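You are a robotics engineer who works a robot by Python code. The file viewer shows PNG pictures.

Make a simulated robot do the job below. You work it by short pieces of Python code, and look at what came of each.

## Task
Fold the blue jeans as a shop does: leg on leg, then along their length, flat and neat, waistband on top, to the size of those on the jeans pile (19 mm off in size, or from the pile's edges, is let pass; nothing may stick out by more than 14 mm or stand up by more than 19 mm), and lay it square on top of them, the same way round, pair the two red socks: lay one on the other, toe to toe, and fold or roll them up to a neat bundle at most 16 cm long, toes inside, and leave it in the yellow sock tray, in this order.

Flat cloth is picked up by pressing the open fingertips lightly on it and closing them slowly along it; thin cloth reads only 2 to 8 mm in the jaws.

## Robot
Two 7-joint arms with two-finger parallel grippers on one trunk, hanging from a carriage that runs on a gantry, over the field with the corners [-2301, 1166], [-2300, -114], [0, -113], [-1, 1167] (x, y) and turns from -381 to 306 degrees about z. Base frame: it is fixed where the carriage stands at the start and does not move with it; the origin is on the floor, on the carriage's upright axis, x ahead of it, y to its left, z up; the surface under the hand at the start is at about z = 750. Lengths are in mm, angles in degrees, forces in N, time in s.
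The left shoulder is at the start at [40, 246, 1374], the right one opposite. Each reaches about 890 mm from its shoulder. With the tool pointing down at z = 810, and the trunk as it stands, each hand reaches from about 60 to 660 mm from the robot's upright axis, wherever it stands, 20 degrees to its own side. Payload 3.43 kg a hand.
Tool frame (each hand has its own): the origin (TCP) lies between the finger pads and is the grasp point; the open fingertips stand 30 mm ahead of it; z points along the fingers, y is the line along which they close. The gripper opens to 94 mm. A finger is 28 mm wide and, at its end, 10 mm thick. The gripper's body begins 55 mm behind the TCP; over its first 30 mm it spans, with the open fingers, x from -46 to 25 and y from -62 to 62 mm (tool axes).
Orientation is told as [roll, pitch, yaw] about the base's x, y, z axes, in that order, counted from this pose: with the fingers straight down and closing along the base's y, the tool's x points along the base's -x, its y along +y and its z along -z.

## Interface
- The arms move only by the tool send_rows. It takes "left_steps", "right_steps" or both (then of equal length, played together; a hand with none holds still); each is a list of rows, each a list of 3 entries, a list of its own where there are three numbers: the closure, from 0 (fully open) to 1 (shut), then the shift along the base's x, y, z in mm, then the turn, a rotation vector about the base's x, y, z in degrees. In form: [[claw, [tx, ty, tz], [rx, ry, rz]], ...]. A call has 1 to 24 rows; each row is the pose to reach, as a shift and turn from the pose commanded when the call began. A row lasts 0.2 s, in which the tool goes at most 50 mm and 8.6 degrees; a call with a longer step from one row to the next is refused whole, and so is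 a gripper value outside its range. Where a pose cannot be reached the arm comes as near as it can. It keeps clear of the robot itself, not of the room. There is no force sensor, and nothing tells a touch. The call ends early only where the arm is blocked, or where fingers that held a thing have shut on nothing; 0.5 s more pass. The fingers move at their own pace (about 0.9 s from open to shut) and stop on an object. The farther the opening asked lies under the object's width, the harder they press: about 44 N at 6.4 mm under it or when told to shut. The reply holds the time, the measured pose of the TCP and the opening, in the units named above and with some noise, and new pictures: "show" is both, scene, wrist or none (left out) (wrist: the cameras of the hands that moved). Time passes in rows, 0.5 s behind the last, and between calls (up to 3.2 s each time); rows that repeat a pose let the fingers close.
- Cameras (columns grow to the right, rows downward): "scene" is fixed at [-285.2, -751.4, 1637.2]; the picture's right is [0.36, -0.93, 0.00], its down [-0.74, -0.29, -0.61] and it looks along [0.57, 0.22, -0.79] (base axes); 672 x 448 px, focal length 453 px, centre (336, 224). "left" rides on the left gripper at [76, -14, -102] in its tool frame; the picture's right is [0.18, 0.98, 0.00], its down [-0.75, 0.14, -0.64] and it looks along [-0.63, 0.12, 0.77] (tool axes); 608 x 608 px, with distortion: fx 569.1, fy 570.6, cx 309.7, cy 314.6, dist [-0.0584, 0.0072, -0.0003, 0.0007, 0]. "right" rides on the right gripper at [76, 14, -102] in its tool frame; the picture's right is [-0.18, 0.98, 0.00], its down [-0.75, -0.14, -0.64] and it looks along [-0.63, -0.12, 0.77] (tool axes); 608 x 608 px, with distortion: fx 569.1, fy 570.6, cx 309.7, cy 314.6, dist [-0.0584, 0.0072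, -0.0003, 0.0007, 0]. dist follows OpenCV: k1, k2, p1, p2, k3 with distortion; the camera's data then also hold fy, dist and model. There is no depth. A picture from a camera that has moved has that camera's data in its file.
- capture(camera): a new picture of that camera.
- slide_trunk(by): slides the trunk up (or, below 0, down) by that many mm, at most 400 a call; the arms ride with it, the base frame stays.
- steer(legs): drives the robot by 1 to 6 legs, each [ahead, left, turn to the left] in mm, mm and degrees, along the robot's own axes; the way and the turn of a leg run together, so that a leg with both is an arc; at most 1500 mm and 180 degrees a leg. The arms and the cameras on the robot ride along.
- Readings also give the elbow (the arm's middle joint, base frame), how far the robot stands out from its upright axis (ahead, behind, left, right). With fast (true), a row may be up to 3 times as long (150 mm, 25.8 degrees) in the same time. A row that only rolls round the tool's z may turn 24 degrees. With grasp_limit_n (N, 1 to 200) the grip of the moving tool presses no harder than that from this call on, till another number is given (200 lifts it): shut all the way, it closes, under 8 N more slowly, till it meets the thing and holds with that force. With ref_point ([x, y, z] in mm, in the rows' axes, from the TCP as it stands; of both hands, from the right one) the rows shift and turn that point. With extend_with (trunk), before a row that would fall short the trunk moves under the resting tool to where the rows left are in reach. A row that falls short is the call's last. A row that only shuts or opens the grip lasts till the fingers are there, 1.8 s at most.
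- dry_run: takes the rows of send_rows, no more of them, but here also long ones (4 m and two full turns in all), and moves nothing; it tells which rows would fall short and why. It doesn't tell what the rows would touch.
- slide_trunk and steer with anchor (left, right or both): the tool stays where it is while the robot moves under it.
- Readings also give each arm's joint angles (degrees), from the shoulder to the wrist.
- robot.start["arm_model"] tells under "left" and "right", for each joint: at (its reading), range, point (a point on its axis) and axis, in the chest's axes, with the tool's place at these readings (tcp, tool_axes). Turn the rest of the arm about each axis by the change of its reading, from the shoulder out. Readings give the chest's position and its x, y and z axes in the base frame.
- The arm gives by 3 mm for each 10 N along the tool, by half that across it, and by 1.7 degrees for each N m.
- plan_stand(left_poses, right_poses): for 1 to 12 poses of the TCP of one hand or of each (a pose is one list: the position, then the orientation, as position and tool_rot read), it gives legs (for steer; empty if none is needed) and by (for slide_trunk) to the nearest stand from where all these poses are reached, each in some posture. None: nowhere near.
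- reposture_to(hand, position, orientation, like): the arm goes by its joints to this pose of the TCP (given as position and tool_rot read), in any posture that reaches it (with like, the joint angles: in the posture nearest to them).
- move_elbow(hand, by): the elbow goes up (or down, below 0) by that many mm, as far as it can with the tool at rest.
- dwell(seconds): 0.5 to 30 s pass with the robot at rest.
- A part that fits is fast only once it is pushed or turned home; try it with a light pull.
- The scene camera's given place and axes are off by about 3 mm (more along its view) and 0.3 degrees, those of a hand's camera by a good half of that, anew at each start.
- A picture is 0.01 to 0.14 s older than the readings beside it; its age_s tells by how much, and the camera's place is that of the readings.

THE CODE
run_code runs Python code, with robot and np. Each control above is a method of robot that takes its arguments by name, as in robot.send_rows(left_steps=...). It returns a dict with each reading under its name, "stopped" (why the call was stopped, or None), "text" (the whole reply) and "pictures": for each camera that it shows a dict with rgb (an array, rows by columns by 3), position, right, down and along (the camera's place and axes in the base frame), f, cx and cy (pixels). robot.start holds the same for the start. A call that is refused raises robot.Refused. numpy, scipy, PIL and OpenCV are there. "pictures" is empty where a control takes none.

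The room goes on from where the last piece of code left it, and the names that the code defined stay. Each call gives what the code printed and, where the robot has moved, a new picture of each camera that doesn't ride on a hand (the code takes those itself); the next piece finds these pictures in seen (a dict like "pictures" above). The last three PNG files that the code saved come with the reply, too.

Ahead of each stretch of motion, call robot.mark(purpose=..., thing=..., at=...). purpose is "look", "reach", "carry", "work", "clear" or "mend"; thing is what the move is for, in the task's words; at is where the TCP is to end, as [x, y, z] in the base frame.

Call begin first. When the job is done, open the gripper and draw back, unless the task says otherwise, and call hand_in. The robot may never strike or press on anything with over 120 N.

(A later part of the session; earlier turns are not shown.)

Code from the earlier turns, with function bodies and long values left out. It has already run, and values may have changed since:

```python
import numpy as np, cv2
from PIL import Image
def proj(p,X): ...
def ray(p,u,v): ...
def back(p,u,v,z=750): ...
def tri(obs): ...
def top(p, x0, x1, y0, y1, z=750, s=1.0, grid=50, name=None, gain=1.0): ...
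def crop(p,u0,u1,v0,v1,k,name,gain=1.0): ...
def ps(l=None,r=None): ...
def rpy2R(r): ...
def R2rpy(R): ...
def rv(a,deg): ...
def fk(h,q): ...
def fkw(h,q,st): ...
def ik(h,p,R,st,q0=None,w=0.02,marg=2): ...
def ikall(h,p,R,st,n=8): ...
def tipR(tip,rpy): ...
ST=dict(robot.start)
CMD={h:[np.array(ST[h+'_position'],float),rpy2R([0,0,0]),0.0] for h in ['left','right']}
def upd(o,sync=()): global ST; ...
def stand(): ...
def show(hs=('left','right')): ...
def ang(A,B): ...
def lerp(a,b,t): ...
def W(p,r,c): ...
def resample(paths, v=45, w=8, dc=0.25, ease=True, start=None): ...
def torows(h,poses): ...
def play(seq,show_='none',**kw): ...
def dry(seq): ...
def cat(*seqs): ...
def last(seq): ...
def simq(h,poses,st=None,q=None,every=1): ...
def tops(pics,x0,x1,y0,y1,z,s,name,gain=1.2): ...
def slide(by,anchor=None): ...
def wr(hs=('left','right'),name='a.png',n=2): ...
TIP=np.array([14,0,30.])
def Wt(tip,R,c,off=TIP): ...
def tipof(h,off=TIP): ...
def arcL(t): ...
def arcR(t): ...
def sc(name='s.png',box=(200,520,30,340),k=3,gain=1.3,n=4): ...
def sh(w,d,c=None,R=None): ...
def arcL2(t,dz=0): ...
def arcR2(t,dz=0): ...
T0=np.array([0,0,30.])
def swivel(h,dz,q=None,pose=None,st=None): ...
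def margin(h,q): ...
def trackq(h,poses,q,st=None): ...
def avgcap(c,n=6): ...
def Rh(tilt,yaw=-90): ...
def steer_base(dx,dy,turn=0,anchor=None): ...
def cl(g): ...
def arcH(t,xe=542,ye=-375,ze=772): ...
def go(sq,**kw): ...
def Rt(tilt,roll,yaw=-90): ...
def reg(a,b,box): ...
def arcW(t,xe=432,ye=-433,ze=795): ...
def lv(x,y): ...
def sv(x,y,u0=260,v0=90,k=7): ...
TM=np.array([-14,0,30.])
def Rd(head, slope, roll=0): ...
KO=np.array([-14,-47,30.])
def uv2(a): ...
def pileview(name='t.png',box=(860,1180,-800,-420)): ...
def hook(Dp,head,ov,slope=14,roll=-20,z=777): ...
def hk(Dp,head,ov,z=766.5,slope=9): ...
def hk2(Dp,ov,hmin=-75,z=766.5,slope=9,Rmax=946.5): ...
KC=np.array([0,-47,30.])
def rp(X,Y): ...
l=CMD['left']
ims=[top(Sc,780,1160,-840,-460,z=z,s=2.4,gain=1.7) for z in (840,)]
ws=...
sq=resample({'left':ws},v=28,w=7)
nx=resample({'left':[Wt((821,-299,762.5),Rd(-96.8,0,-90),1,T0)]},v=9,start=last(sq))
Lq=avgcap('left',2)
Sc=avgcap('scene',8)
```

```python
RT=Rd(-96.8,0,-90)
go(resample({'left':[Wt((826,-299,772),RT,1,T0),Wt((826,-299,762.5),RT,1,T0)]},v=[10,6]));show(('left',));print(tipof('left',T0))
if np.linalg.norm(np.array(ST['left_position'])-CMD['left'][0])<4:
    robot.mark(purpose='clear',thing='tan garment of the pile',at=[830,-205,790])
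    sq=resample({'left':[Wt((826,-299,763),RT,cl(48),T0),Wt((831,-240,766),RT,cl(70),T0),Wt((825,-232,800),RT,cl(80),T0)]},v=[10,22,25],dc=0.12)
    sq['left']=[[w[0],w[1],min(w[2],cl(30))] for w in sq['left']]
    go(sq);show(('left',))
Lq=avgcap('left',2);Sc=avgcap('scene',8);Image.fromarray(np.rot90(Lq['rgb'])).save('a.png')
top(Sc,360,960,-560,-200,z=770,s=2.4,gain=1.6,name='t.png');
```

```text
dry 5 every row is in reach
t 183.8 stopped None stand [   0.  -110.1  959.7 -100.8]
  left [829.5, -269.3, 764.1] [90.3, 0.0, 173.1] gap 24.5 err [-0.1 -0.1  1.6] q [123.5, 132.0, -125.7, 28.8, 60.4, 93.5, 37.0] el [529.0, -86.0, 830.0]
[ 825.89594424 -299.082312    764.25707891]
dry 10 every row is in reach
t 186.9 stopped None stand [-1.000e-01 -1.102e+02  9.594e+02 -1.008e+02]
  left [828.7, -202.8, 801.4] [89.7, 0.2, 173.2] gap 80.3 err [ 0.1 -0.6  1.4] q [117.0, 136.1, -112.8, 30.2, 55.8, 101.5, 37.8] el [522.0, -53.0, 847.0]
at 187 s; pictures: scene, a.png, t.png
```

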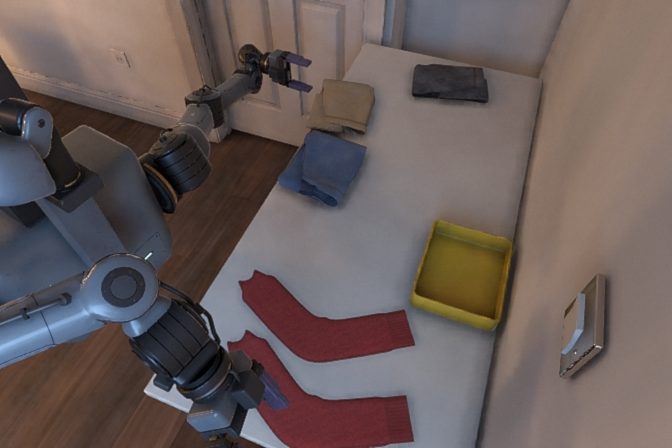

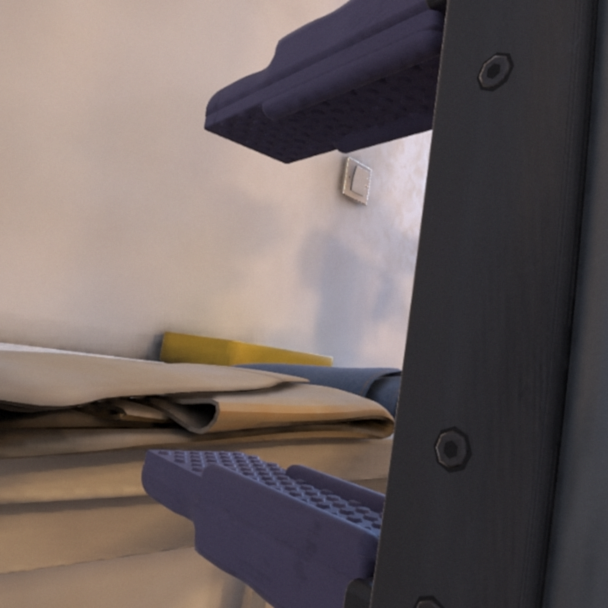

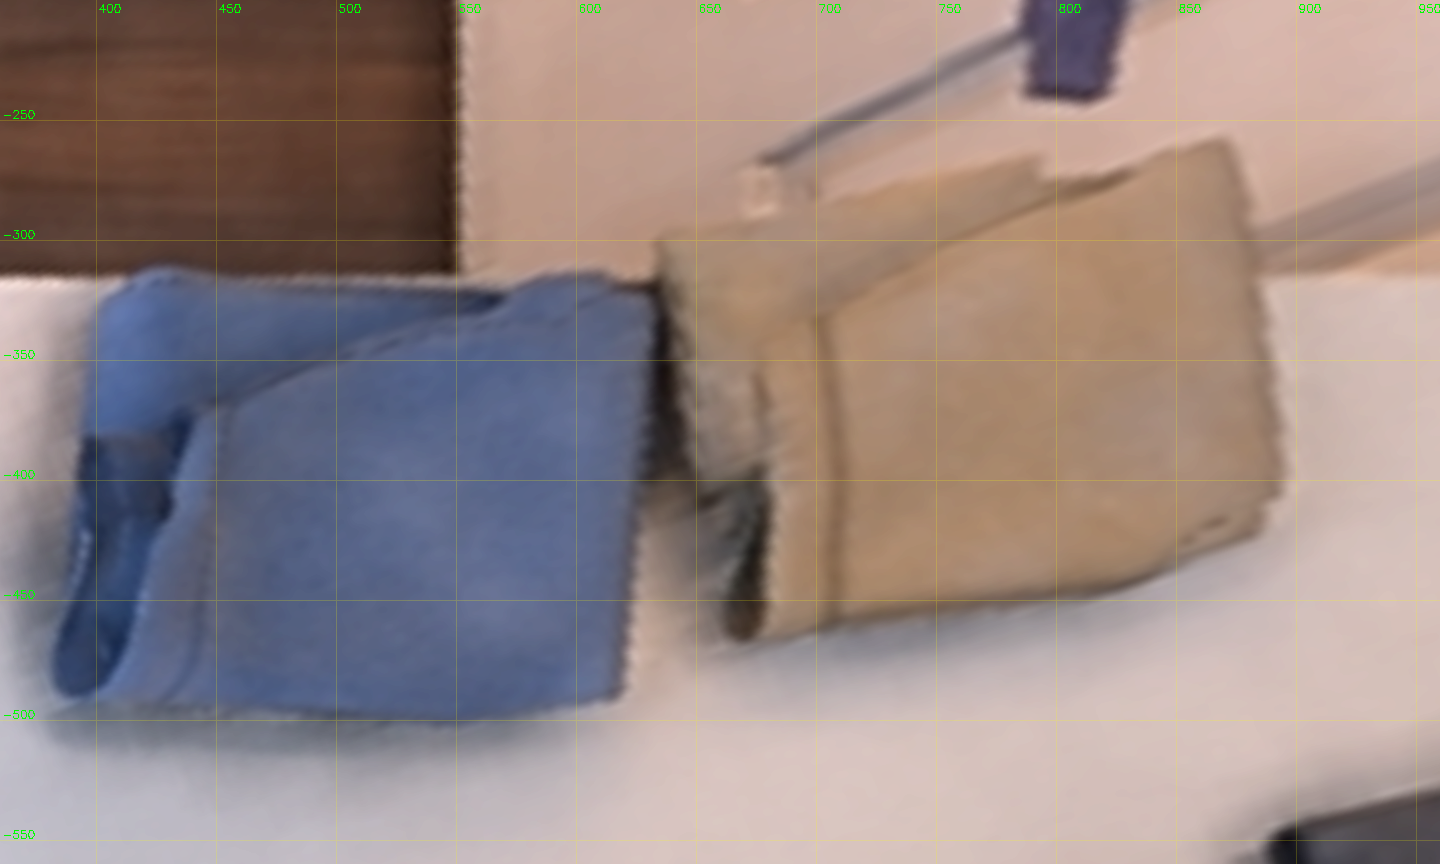

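```python
robot.mark(purpose='reach',thing='folded blue jeans',at=[612,-395,785])
slide(150);show()
for yaw in (-90,90):
    Y=lambda t,r=0,a=0: rv([0,0,1],a)@rv([1,0,0],-r)@rv([0,1,0],-t)@rpy2R((0,0,yaw))
    ws=[W((760,-265 if yaw<0 else -400,985),Y(0,10 if yaw<0 else 0),cl(70)),Wt((610,-395,830),Y(-10),cl(56),T0),Wt((605,-395,757),Y(-12),cl(56),T0),Wt((588,-395,758),Y(-30),1,T0),Wt((700,-372,835),Y(-30,0,9),1,T0),Wt((835,-345,790),Y(-20,0,9),1,T0)]
    sq=resample({'left':ws});print(yaw);dry(sq);simq('left',sq['left'],every=4)
```

```text
None None
t 189.3 stopped None stand [   0.  -109.9 1110.  -100.8]
  left [828.3, -202.2, 950.4] [89.8, 0.2, 173.2] gap 80.3 err [0. 0. 0.] q [117.5, 136.0, -112.8, 29.9, 56.0, 101.9, 38.1] el [522.0, -54.0, 995.9]
  right [-178.2, -600.7, 1139.3] [-19.2, -29.4, -68.0] gap 93.9 err [0. 0. 0.] q [146.8, 19.4, -114.3, 106.5, -69.7, 15.3, 147.0] el [-369.0, -274.0, 1378.0]
-90
dry 32 every row is in reach
left 0 [ 826. -204.  952.] 0.0 0.0 [ 114.  138. -117.   34.   63.   95.   45.] [ 518.  -41. 1003.]
left 4 [ 808. -221.  961.] 0.0 0.0 [  63.  141. -136.   73.   62.   41.   50.] [ 503.   -9. 1204.]
left 8 [ 790. -237.  970.] 0.0 0.0 [  33.  144. -124.   92.   44.   30.   66.] [ 479.  -83. 1317.]
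left 12 [ 772. -254.  979.] 0.0 0.0 [  12.  145. -111.   95.   32.   37.   92.] [ 460. -175. 1363.]
left 16 [ 725. -297.  955.] 0.0 0.0 [ -2. 144. -97.  98.  20.  47. 110.] [ 454. -242. 1366.]
left 20 [ 616. -395.  860.] 0.0 0.0 [-16. 141. -72. 108.  10.  39. 120.] [ 454. -313. 1341.]
left 24 [ 603. -395.  784.] 0.0 0.0 [-15. 121. -71.  93.  14.  54. 121.] [ 524. -300. 1253.]
left 28 [ 743. -364.  852.] 0.0 0.0 [  5. 115. -88.  65.  15.  75. 126.] [ 551. -248. 1223.]
left 31 [ 845. -343.  818.] 0.0 0.0 [ 16.  93. -99.  23.  -0.  88. 110.] [ 568. -259. 1094.]
90
dry 30 every row is in reach
left 0 [ 826. -209.  952.] 0.0 0.0 [ 116.  135. -113.   30.   56.  103.   36.] [ 526.  -58. 1002.]
left 4 [ 807. -263.  961.] 0.0 0.0 [ 105.  125. -118.   30.   67.  112.   30.] [ 552.  -90. 1051.]
left 8 [ 788. -318.  971.] 0.0 0.0 [  64.  117. -122.   38.   82.   91.   21.] [ 566. -133. 1153.]
left 12 [ 770. -372.  980.] 0.0 0.0 [ -20.  126. -102.   61.   78.   49.  -11.] [ 512. -303. 1275.]
left 16 [ 693. -398.  927.] 0.0 0.0 [-51. 142. -92.  88.  71.  33. -30.] [ 428. -428. 1266.]
left 20 [ 611. -395.  786.] 0.0 0.0 [-51. 137. -70. 100.  48.  28. -43.] [ 448. -423. 1244.]
left 24 [ 664. -381.  826.] 0.0 0.0 [-29. 118. -80.  75.  61.  58. -26.] [ 530. -322. 1221.]
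left 28 [ 824. -348.  825.] 0.0 0.0 [  23.   98. -109.   32.   27.   85.  -45.] [ 571. -244. 1120.]
left 29 [ 845. -343.  818.] 0.0 0.0 [  31.   93. -114.   23.    6.   88.  -64.] [ 569. -255. 1092.]
at 189 s; pictures: scene
```

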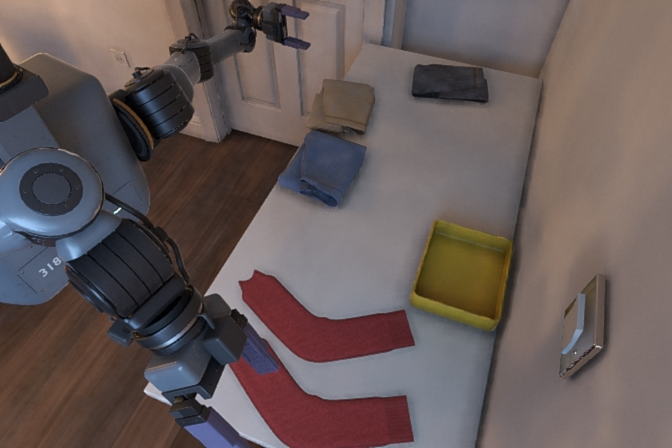

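```python
def Y(t,r=0,a=0): return rv([0,0,1],a)@rv([1,0,0],-r)@rv([0,1,0],-t)@rpy2R((0,0,-90))
go(resample({'left':[W((765,-255,975),Y(0,6),0)]}));show(('left',))
Lt=avgcap('left',4);St=avgcap('scene',8);Image.fromarray(Lt['rgb'][::-1,::-1]).resize((1000,1000),Image.BICUBIC).save('a.png')
tops([Lt,St],590,930,-510,-220,766,2.8,'t.png',1.4)
```

```text
dry 17 every row is in reach
t 193.1 stopped None stand [   0.  -110.1 1109.5 -100.8]
  left [765.4, -254.8, 975.7] [0.2, -5.7, -89.8] gap 91.5 err [0.4 0.2 0.7] q [-0.5, 142.0, -103.5, 90.2, 23.0, 50.1, 108.4] el [464.0, -234.0, 1357.9]
at 193 s; pictures: scene, a.png, t.png
```

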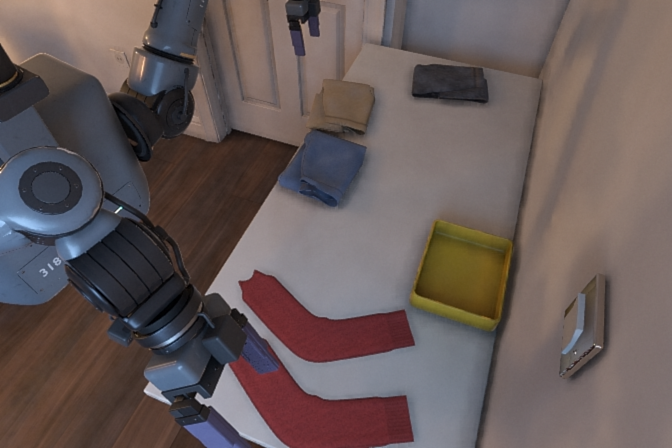

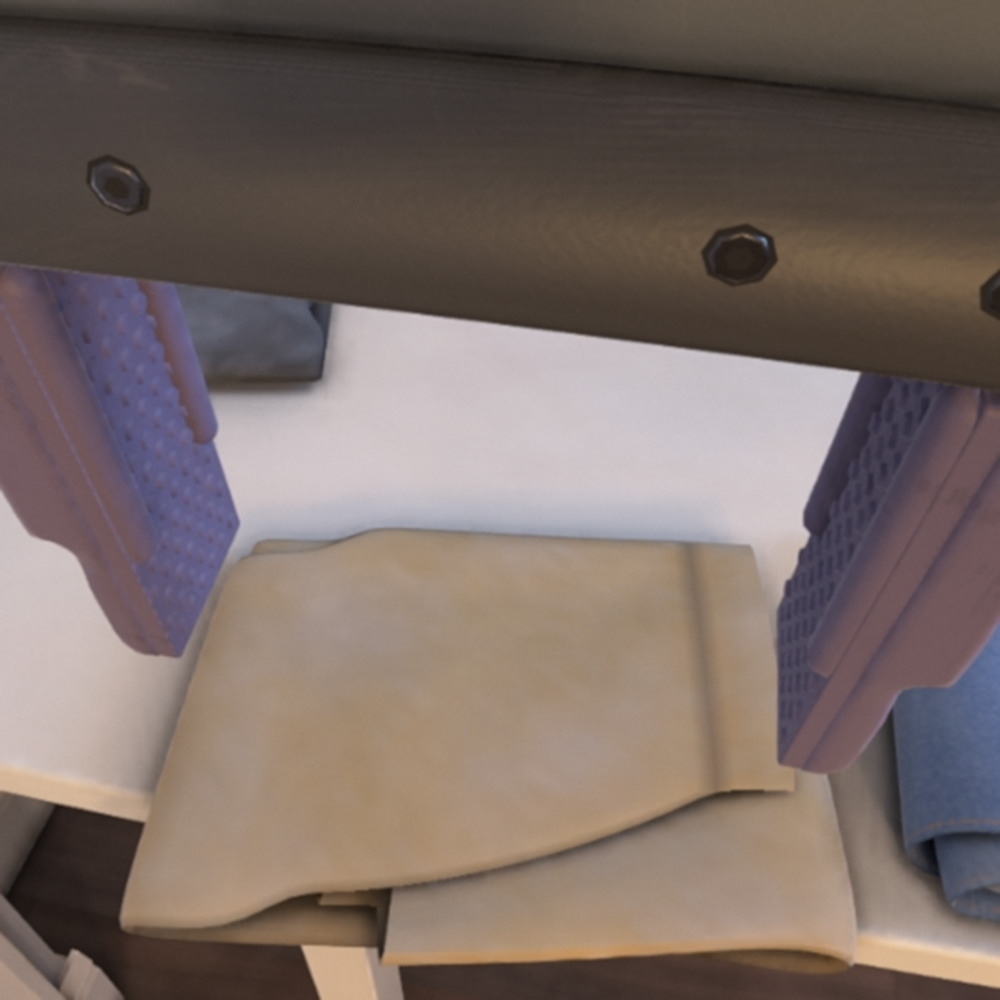

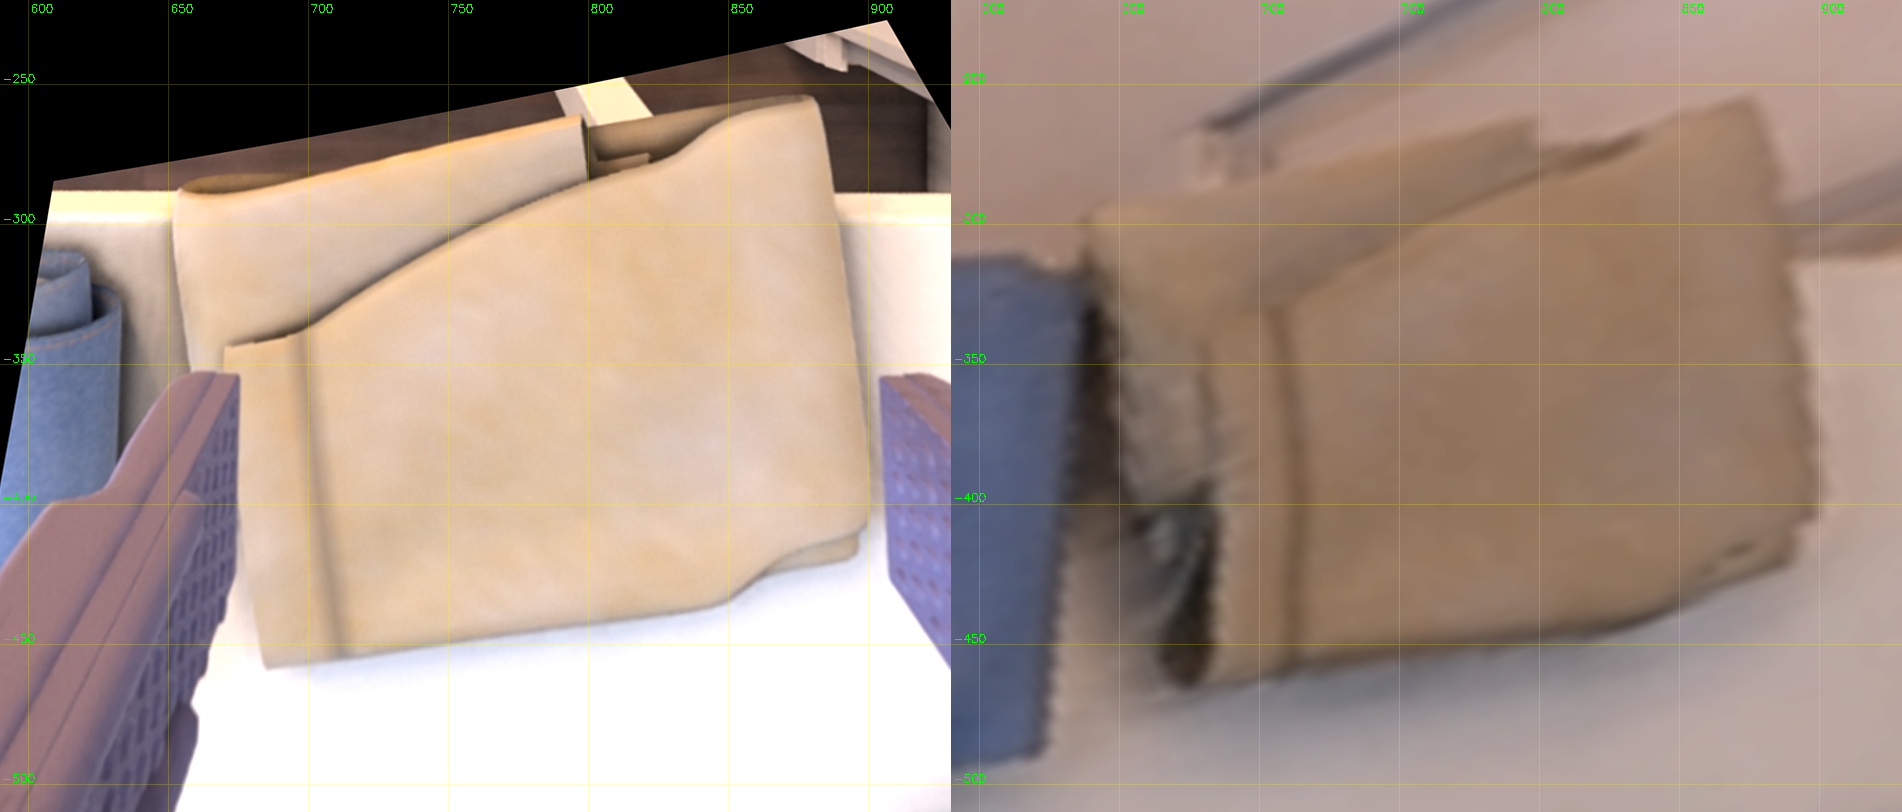

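```python
go(resample({'left':[Wt((660,-365,860),Y(-8,2),cl(60),T0),Wt((611,-395,815),Y(-15),cl(56),T0),Wt((609,-395,797),Y(-15),cl(56),T0)]},v=[40,30,15]));show(('left',))
Lp,=wr(('left',),'a.png');top(Lp,540,700,-480,-320,z=766,s=5,name='t.png',gain=1.3)
go(resample({'left':[Wt((609,-395,770),Y(-15),cl(56),T0),Wt((609,-395,758.5),Y(-15),cl(56),T0)]},v=[12,7]));show(('left',));print(tipof('left',T0));Lp,=wr(('left',),'b.png')
```

```text
dry 9 every row is in reach
t 195.3 stopped None stand [-1.0000e-01 -1.1010e+02  1.1097e+03 -1.0080e+02]
  left [616.1, -395.3, 826.2] [-14.7, 0.0, -89.9] gap 56.4 err [-0.7 -0.3  0.2] q [-17.8, 134.0, -71.5, 102.8, 13.4, 41.6, 120.9] el [480.0, -319.0, 1310.0]
dry 5 every row is in reach
t 196.7 stopped None stand [ 3.0000e-01 -1.1000e+02  1.1097e+03 -1.0080e+02]
  left [617.5, -395.0, 788.5] [-14.9, 0.1, -90.0] gap 56.4 err [0.7 0.  1. ] q [-21.1, 128.9, -68.9, 100.4, 13.0, 38.7, 120.5] el [496.0, -326.0, 1283.0]
[ 609.78601621 -394.94940069  759.50876178]
at 197 s; pictures: scene, a.png, t.png, b.png
```

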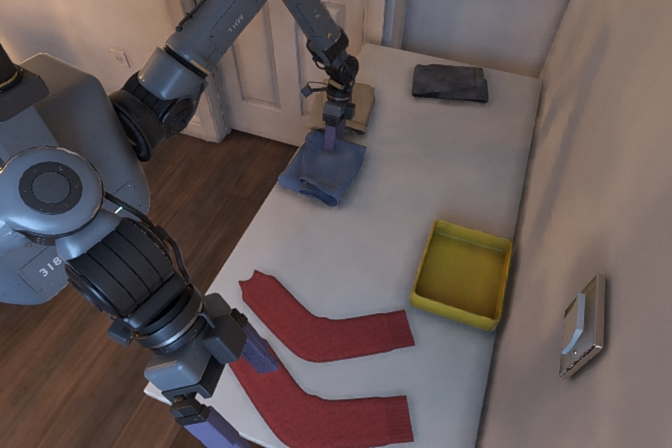

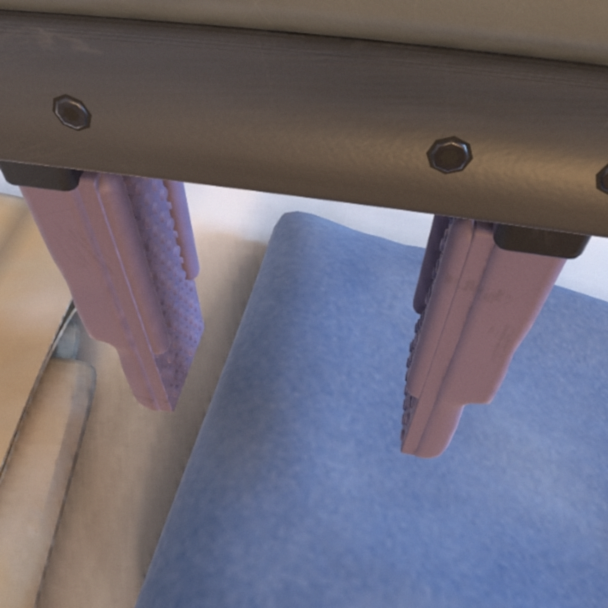

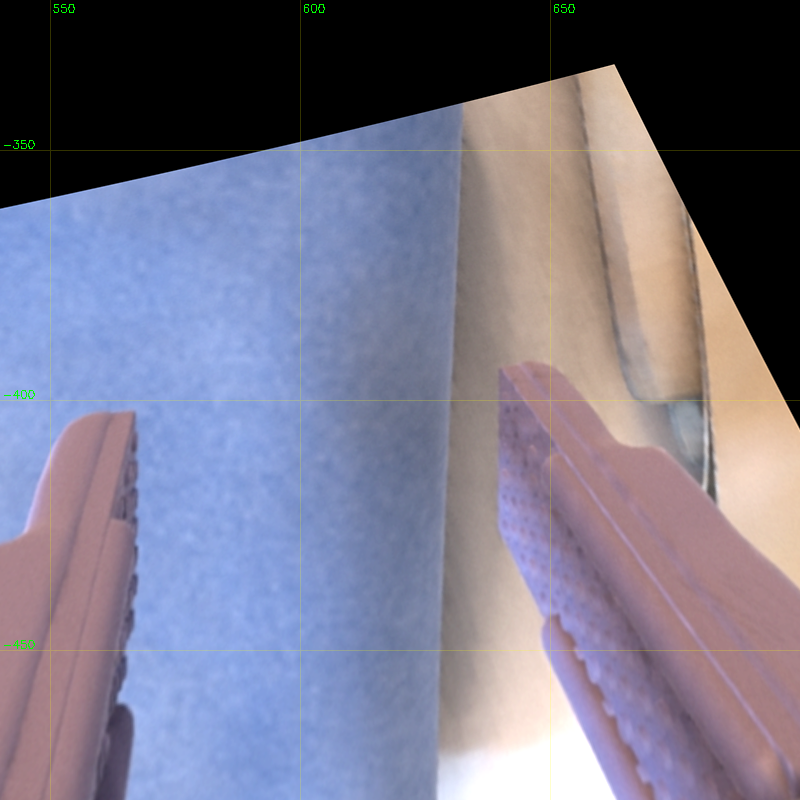

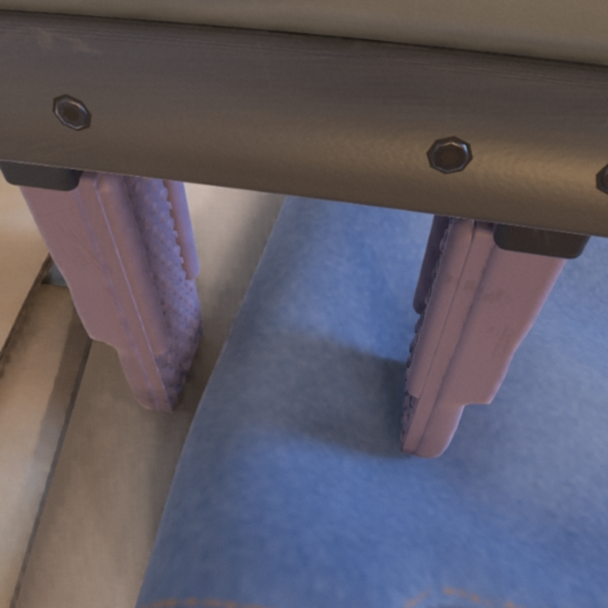

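```python
ws=[Wt((582+g/2*np.cos(np.radians(t)),-395,z),Y(-t),cl(g),T0) for g,t,z in [(44,19,758.2),(34,24,758.4),(26,29,758.5),(19,31,757.8)]]
ws.append([ws[-1][0],ws[-1][1],1.0])
sq=resample({'left':ws},dc=0.06,ease=False);sq=cat(sq,{'left':[sq['left'][-1]]})
go(sq,grasp_limit_n=14);show(('left',));print(tipof('left',T0));L1_=avgcap('left',2)
robot.mark(purpose='carry',thing='folded blue jeans',at=[850,-338,820])
go(resample({'left':[Wt((592,-395,800),Y(-31),1,T0)]},v=14));show(('left',));L2_=avgcap('left',2)
Image.fromarray(np.hstack([p['rgb'][::-1,::-1] for p in (L1_,L2_)])).save('a.png');S=sc(box=(260,400,60,220),k=6)
```

```text
dry 11 every row is in reach
t 202.1 stopped None stand [ 7.0000e-01 -1.1030e+02  1.1097e+03 -1.0080e+02]
  left [607.5, -395.7, 786.5] [-31.0, 0.2, -90.2] gap 13.9 err [ 1.9 -0.7  3. ] q [-15.1, 120.3, -71.2, 90.4, 16.5, 57.1, 122.1] el [527.0, -300.0, 1247.0]
[ 592.04926521 -395.55630383  760.78513764]
dry 5 every row is in reach
t 203.4 stopped None stand [-2.0000e-01 -1.1000e+02  1.1096e+03 -1.0080e+02]
  left [607.1, -394.9, 825.8] [-31.2, 0.3, -90.1] gap 10.8 err [-0.4  0.1  0.1] q [-11.3, 125.3, -73.9, 92.8, 16.8, 60.2, 123.0] el [515.0, -292.0, 1276.0]
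at 204 s; pictures: scene, a.png, s.png
```

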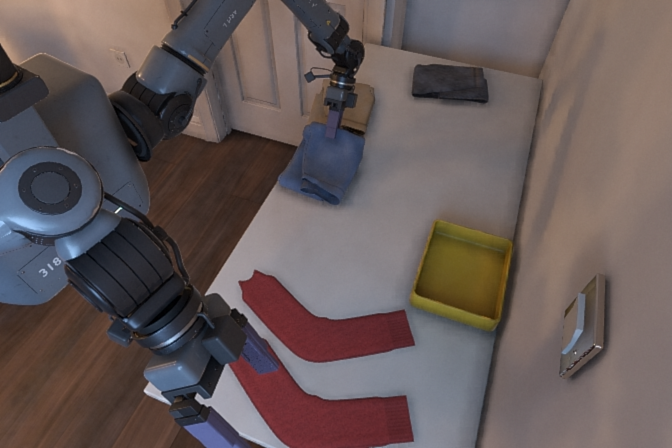

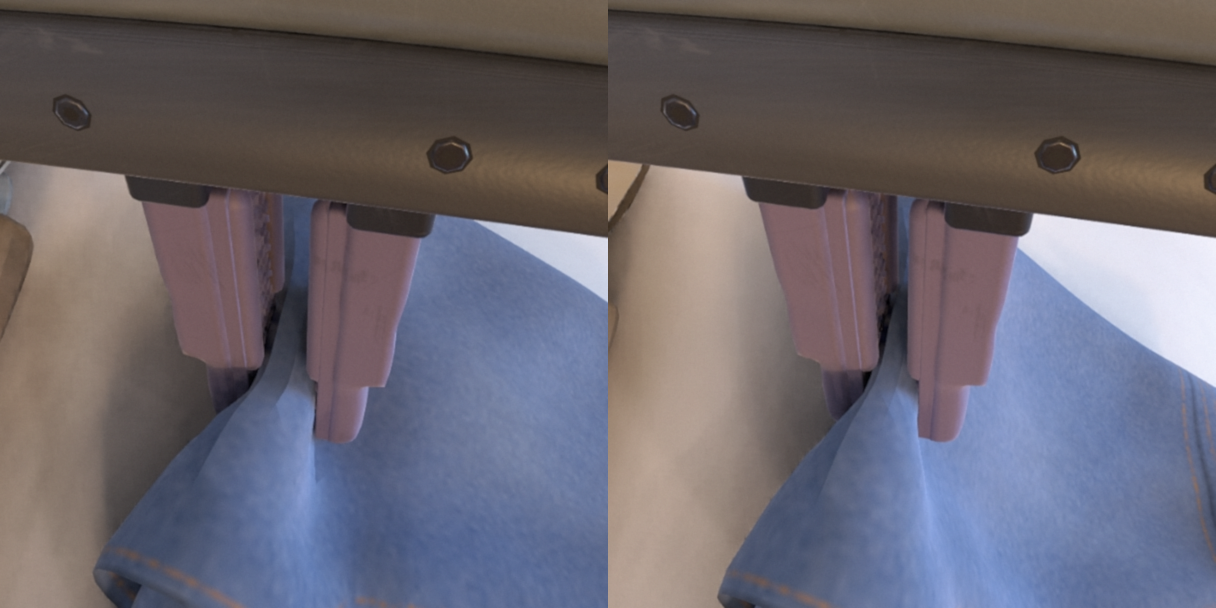

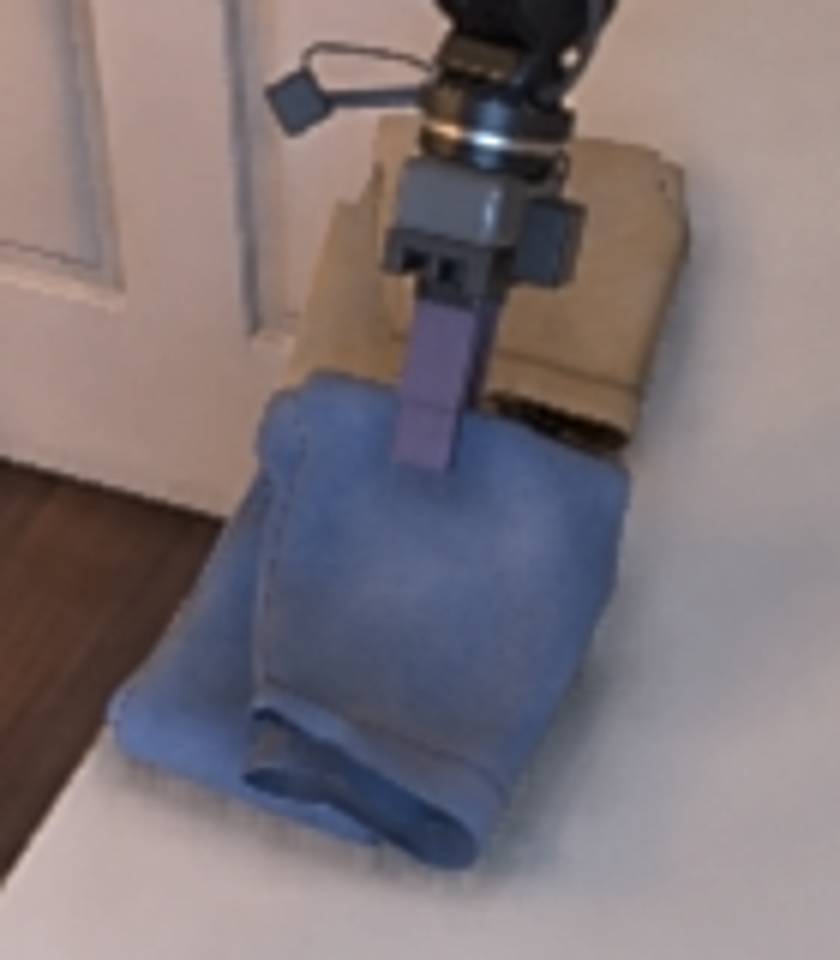

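```python
go(resample({'left':[Wt((612,-388,825),Y(-31,0,3),1,T0),Wt((665,-366,842),Y(-30,0,9),1,T0),Wt((725,-353,842),Y(-28,0,10),1,T0),Wt((790,-345,830),Y(-24,0,9),1,T0)]},v=16));show(('left',))
Lp,=wr(('left',),'a.png');S=sc(box=(270,400,50,180),k=7,n=8)
def outline(im,x0,y1,s,pts,col=(0,255,0)):
    cv2.polylines(im,[np.array([[(x-x0)*s,(y1-y)*s] for x,y in pts]).round().astype(np.int32)],True,col,1);return im
TAN=[(883,-253),(650,-287),(676,-463),(908,-430)]
im=outline(top(S,560,960,-520,-220,z=785,s=3,gain=1.5),560,-220,3,TAN);Image.fromarray(im).save('t.png')
```

```text
dry 15 every row is in reach
t 207.9 stopped None stand [-3.0000e-01 -1.1000e+02  1.1103e+03 -1.0080e+02]
  left [802.5, -343.3, 858.1] [-23.9, 0.2, -81.0] gap 10.8 err [ 0.4 -0.2  0.7] q [9.7, 107.8, -94.2, 47.8, 14.1, 82.2, 123.4] el [563.0, -244.0, 1183.0]
at 208 s; pictures: scene, a.png, s.png, t.png
```

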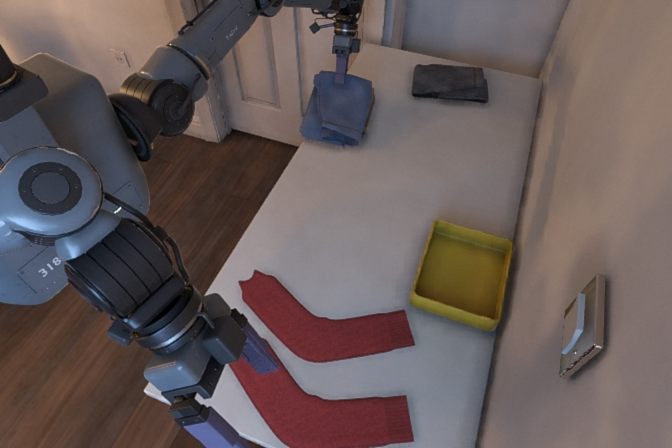

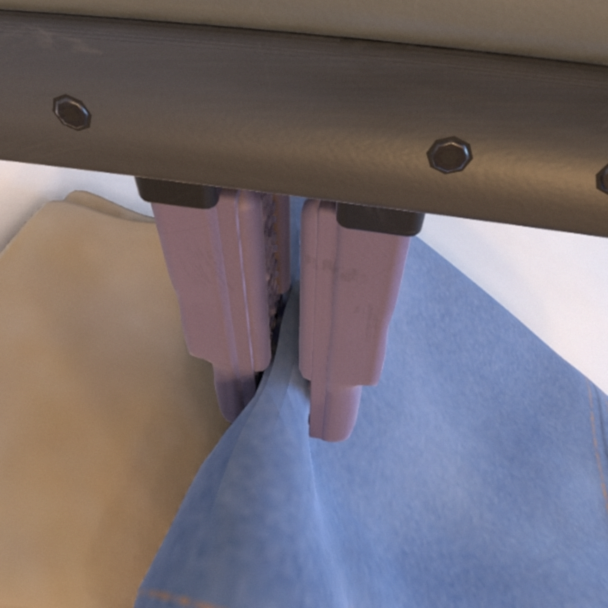

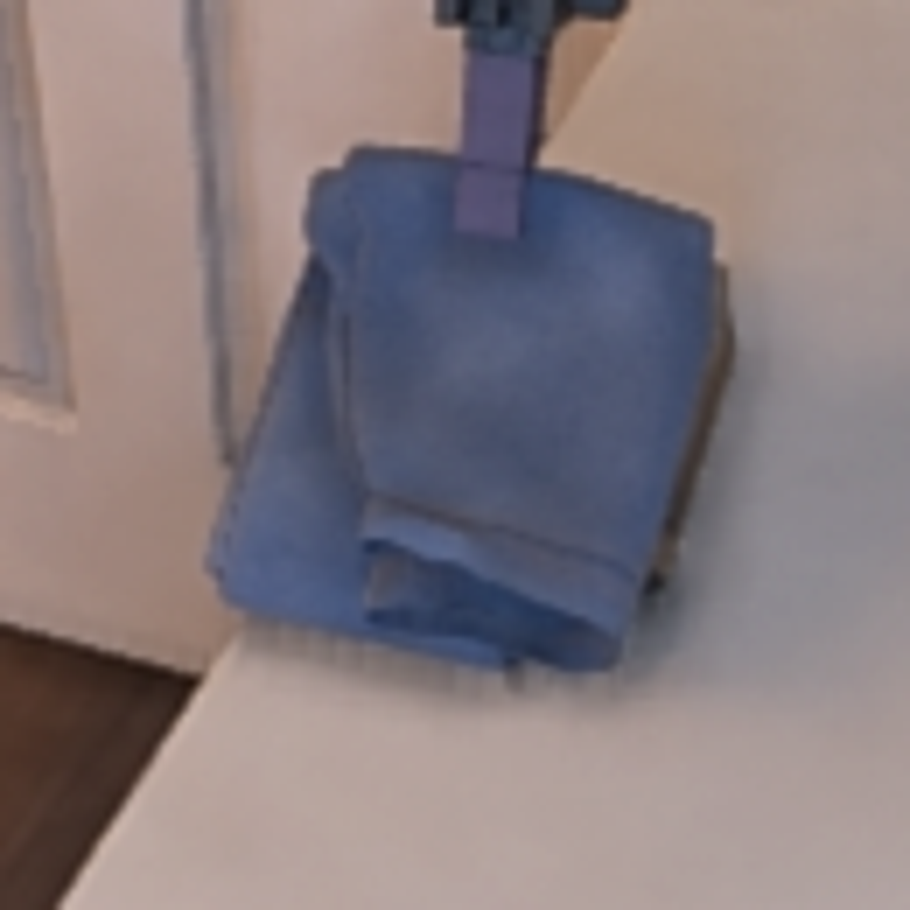

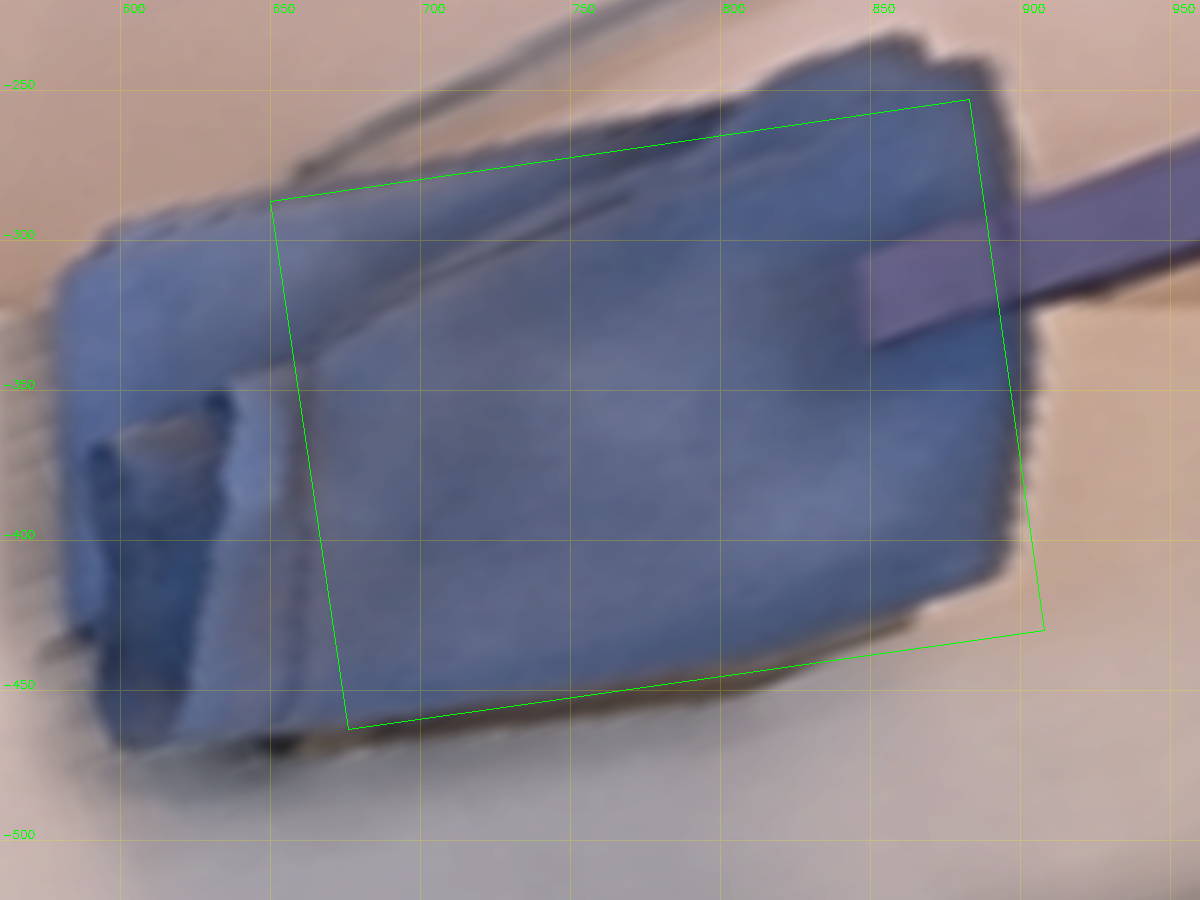

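```python
print(T0,TIP,TM,KO,KC)
print(TAN)
show(['left','right'])
```

```text
[ 0.  0. 30.] [14.  0. 30.] [-14.   0.  30.] [-14. -47.  30.] [  0. -47.  30.]
[(883, -253), (650, -287), (676, -463), (908, -430)]
t 207.9 stopped None stand [-3.0000e-01 -1.1000e+02  1.1103e+03 -1.0080e+02]
  left [802.5, -343.3, 858.1] [-23.9, 0.2, -81.0] gap 10.8 err [ 0.4 -0.2  0.7] q [9.7, 107.8, -94.2, 47.8, 14.1, 82.2, 123.4] el [563.0, -244.0, 1183.0]
  right [-178.4, -600.8, 1140.1] [-19.3, -29.4, -68.0] gap 93.9 err [-0.2 -0.1  0.8] q [146.8, 19.4, -114.3, 106.5, -69.8, 15.2, 147.0] el [-369.0, -274.0, 1379.0]
at 208 s; pictures: none, as the robot has not moved
```

```python
ps=avgcap('scene',6); pl=avgcap('left',3)
Image.fromarray(ps['rgb']).save('s.png')
Image.fromarray(pl['rgb'][::-1,::-1]).save('a.png')
im1=top(ps,520,980,-560,-200,z=780,s=2,gain=1.3); outline(im1,520,-200,2,TAN)
im2=top(pl,520,980,-560,-200,z=780,s=2,gain=1.3); outline(im2,520,-200,2,TAN)
Image.fromarray(np.hstack([im1,im2])).save('t.png')
```

```text
at 208 s; pictures: s.png, a.png, t.png
```

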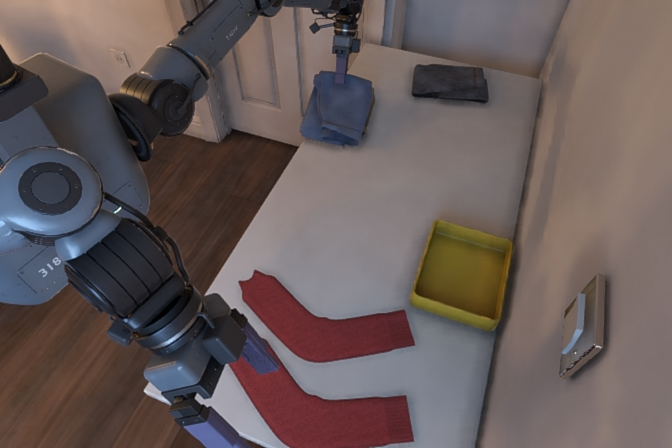

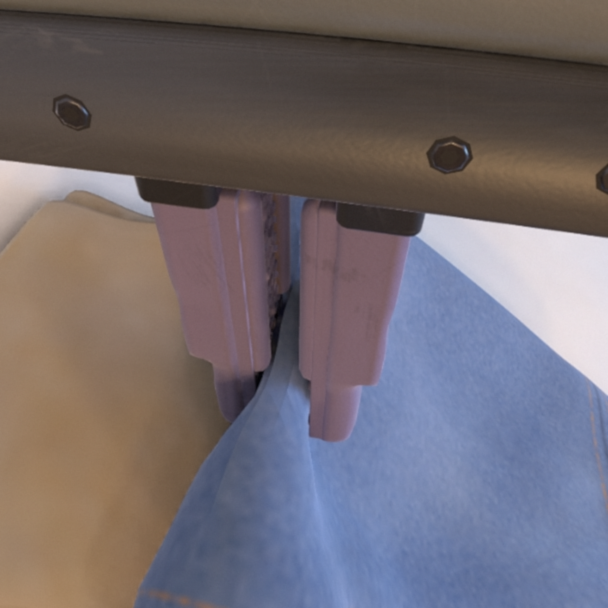

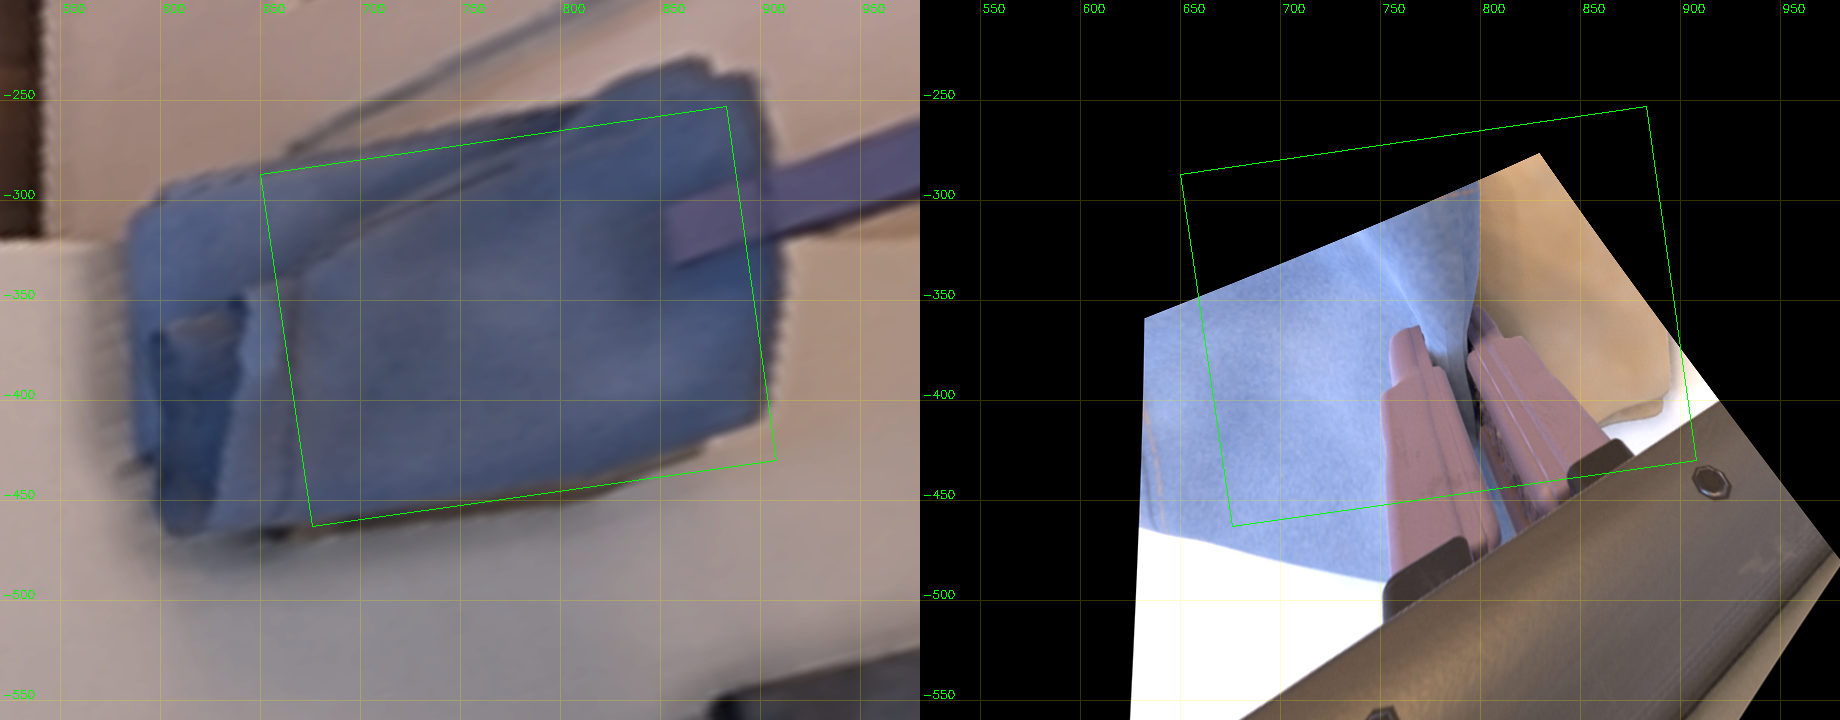

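```python
ps=avgcap('scene',12)
im=Image.fromarray(np.clip(ps['rgb'][55:165,285:395]*1.5,0,255).astype(np.uint8)).resize((1100,1100),Image.BICUBIC)
a=np.array(im)
for z,col in ((775,(0,255,0)),(751,(255,0,0))):
    uv=proj(ps,np.array([[x,y,z] for x,y in TAN],float))
    pts=((uv+0.5-np.array([285,55]))*10).round().astype(np.int32)
    cv2.polylines(a,[pts],True,col,1)
Image.fromarray(a).save('s.png')
print(ps['position'])
```

```text
[-294.2 -756.9 1637.2]
at 208 s; pictures: s.png
```

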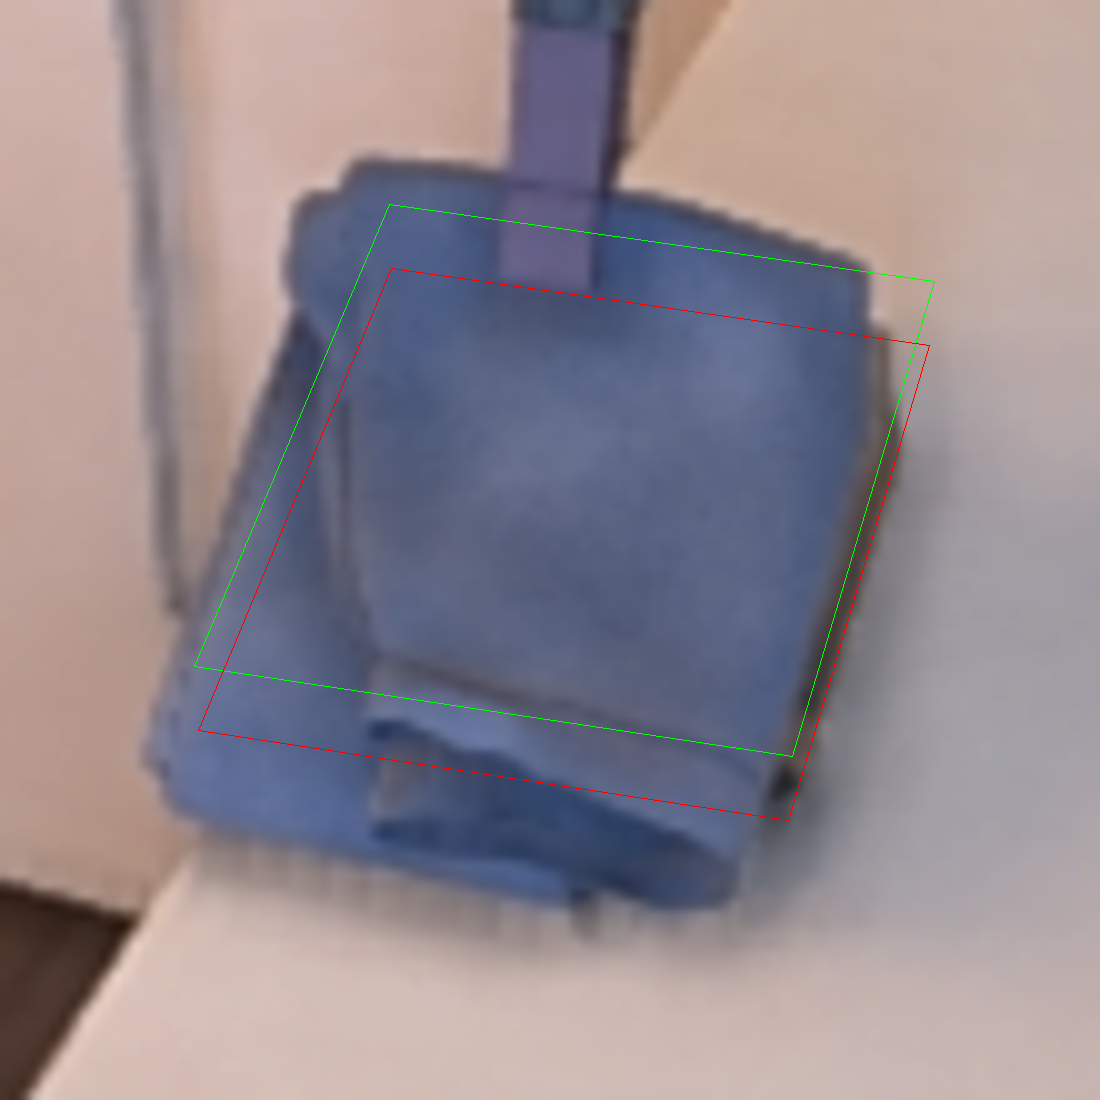

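```python
A_,B_,C_,D_=[np.array(p,float) for p in TAN]
vh=(B_-A_)/np.linalg.norm(B_-A_); uh=(D_-A_)/np.linalg.norm(D_-A_)
print(vh,uh)
def uvc(P): return np.round([(P[:2]-A_)@uh,(P[:2]-A_)@vh],0)
for nm,(a,b) in dict(l=(150,760),l2=(200,820),m=(400,868),m2=(570,903),w=(690,910),w2=(735,880),wl=(375,720),wl2=(375,830)).items():
    print(nm,[ (z,uvc(back(ps,285+a/10-.5,55+b/10-.5,z)).tolist()) for z in (765,780,795,810)])
print(tipof('left',T0),uvc(tipof('left',T0)))
for tip,R in (((850,-337,820),Y(-20,0,8)),((858,-336,790),Y(-20,0,8)),((858,-336,790),Y(-10,0,8)),((858,-336,790),Y(0,0,8)),((865,-336,800),Y(0,0,8))):
    sq=resample({'left':[Wt(tip,R,1,T0)]},v=20); dry(sq)
print(CMD['left'][2])
```

```text
[-0.98952034 -0.14439353] [ 0.13985481 -0.99017202]
l [(765, [-4.0, 267.0]), (780, [2.0, 284.0]), (795, [8.0, 301.0]), (810, [14.0, 317.0])]
l2 [(765, [17.0, 289.0]), (780, [23.0, 305.0]), (795, [28.0, 322.0]), (810, [34.0, 338.0])]
m [(765, [78.0, 296.0]), (780, [83.0, 312.0]), (795, [87.0, 328.0]), (810, [91.0, 344.0])]
m2 [(765, [128.0, 299.0]), (780, [132.0, 315.0]), (795, [135.0, 331.0]), (810, [139.0, 347.0])]
w [(765, [162.0, 294.0]), (780, [165.0, 310.0]), (795, [168.0, 327.0]), (810, [171.0, 343.0])]
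w2 [(765, [172.0, 279.0]), (780, [175.0, 296.0]), (795, [177.0, 312.0]), (810, [180.0, 329.0])]
wl [(765, [55.0, 235.0]), (780, [60.0, 253.0]), (795, [65.0, 270.0]), (810, [70.0, 287.0])]
wl2 [(765, [67.0, 282.0]), (780, [72.0, 298.0]), (795, [77.0, 315.0]), (810, [81.0, 331.0])]
[ 790.48041428 -345.10678169  830.67254844] [ 78. 105.]
dry 4 left hand would fall short: row 4 (row 4: the arm is stretched; short by 8.0 mm and 0.0 degrees; the last pose is in reach with the trunk moved by -50.0 mm; with extend_with the robot looks for a place from which the rows are in reach)
dry 5 left hand would fall short: row 4, 5 (row 4: the arm is stretched; short by 16.0 mm and 1.0 degrees; no clear posture reaches the last pose from here; it does with the tool turned by [4.0, -30.0, 0.0] degrees about the base axes; with extend_with the robot looks for a place from which the rows are in reach)
dry 5 every row is in reach
dry 5 every row is in reach
dry 5 every row is in reach
1.0
at 208 s; pictures: scene
```

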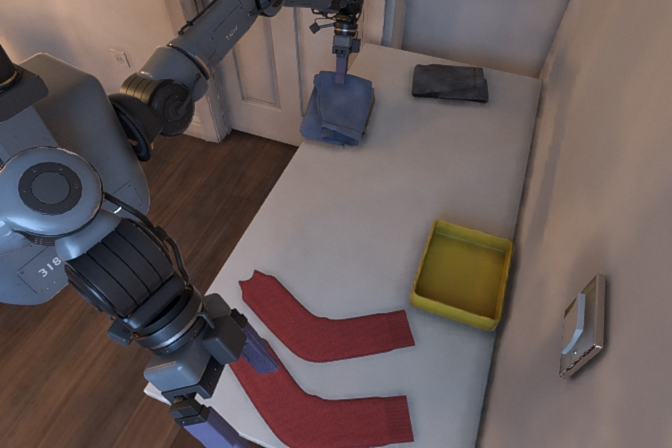

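```python
robot.mark(purpose='carry',thing='blue jeans',at=[851,-337,843])
o=go(resample({'left':[Wt((846,-337,815),Y(-12,0,8),1,T0)]},v=12,w=4),grasp_limit_n=14)
show(['left'])
def zoomtan(name='s.png',n=10,box=(285,395,55,165),poly=None):
    ps=avgcap('scene',n)
    u0,u1,v0,v1=box
    a=np.array(Image.fromarray(np.clip(ps['rgb'][v0:v1,u0:u1]*1.5,0,255).astype(np.uint8)).resize(((u1-u0)*10,(v1-v0)*10),Image.BICUBIC))
    for z,col in ((775,(0,255,0)),(751,(255,0,0))):
        uv=proj(ps,np.array([[x,y,z] for x,y in (poly or TAN)],float))
        cv2.polylines(a,[((uv+0.5-np.array([u0,v0]))*10).round().astype(np.int32)],True,col,1)
    Image.fromarray(a).save(name); return ps
ps=zoomtan()
pl,=wr(['left'])
```

```text
dry 6 every row is in reach
t 209.6 stopped None stand [-4.0000e-01 -1.1000e+02  1.1103e+03 -1.0080e+02]
  left [852.2, -335.7, 844.6] [-12.1, 0.1, -82.0] gap 10.8 err [0.  0.4 0.3] q [3.4, 104.2, -93.5, 40.7, 13.6, 74.6, 120.8] el [565.0, -254.0, 1163.0]
at 210 s; pictures: scene, s.png, a.png
```

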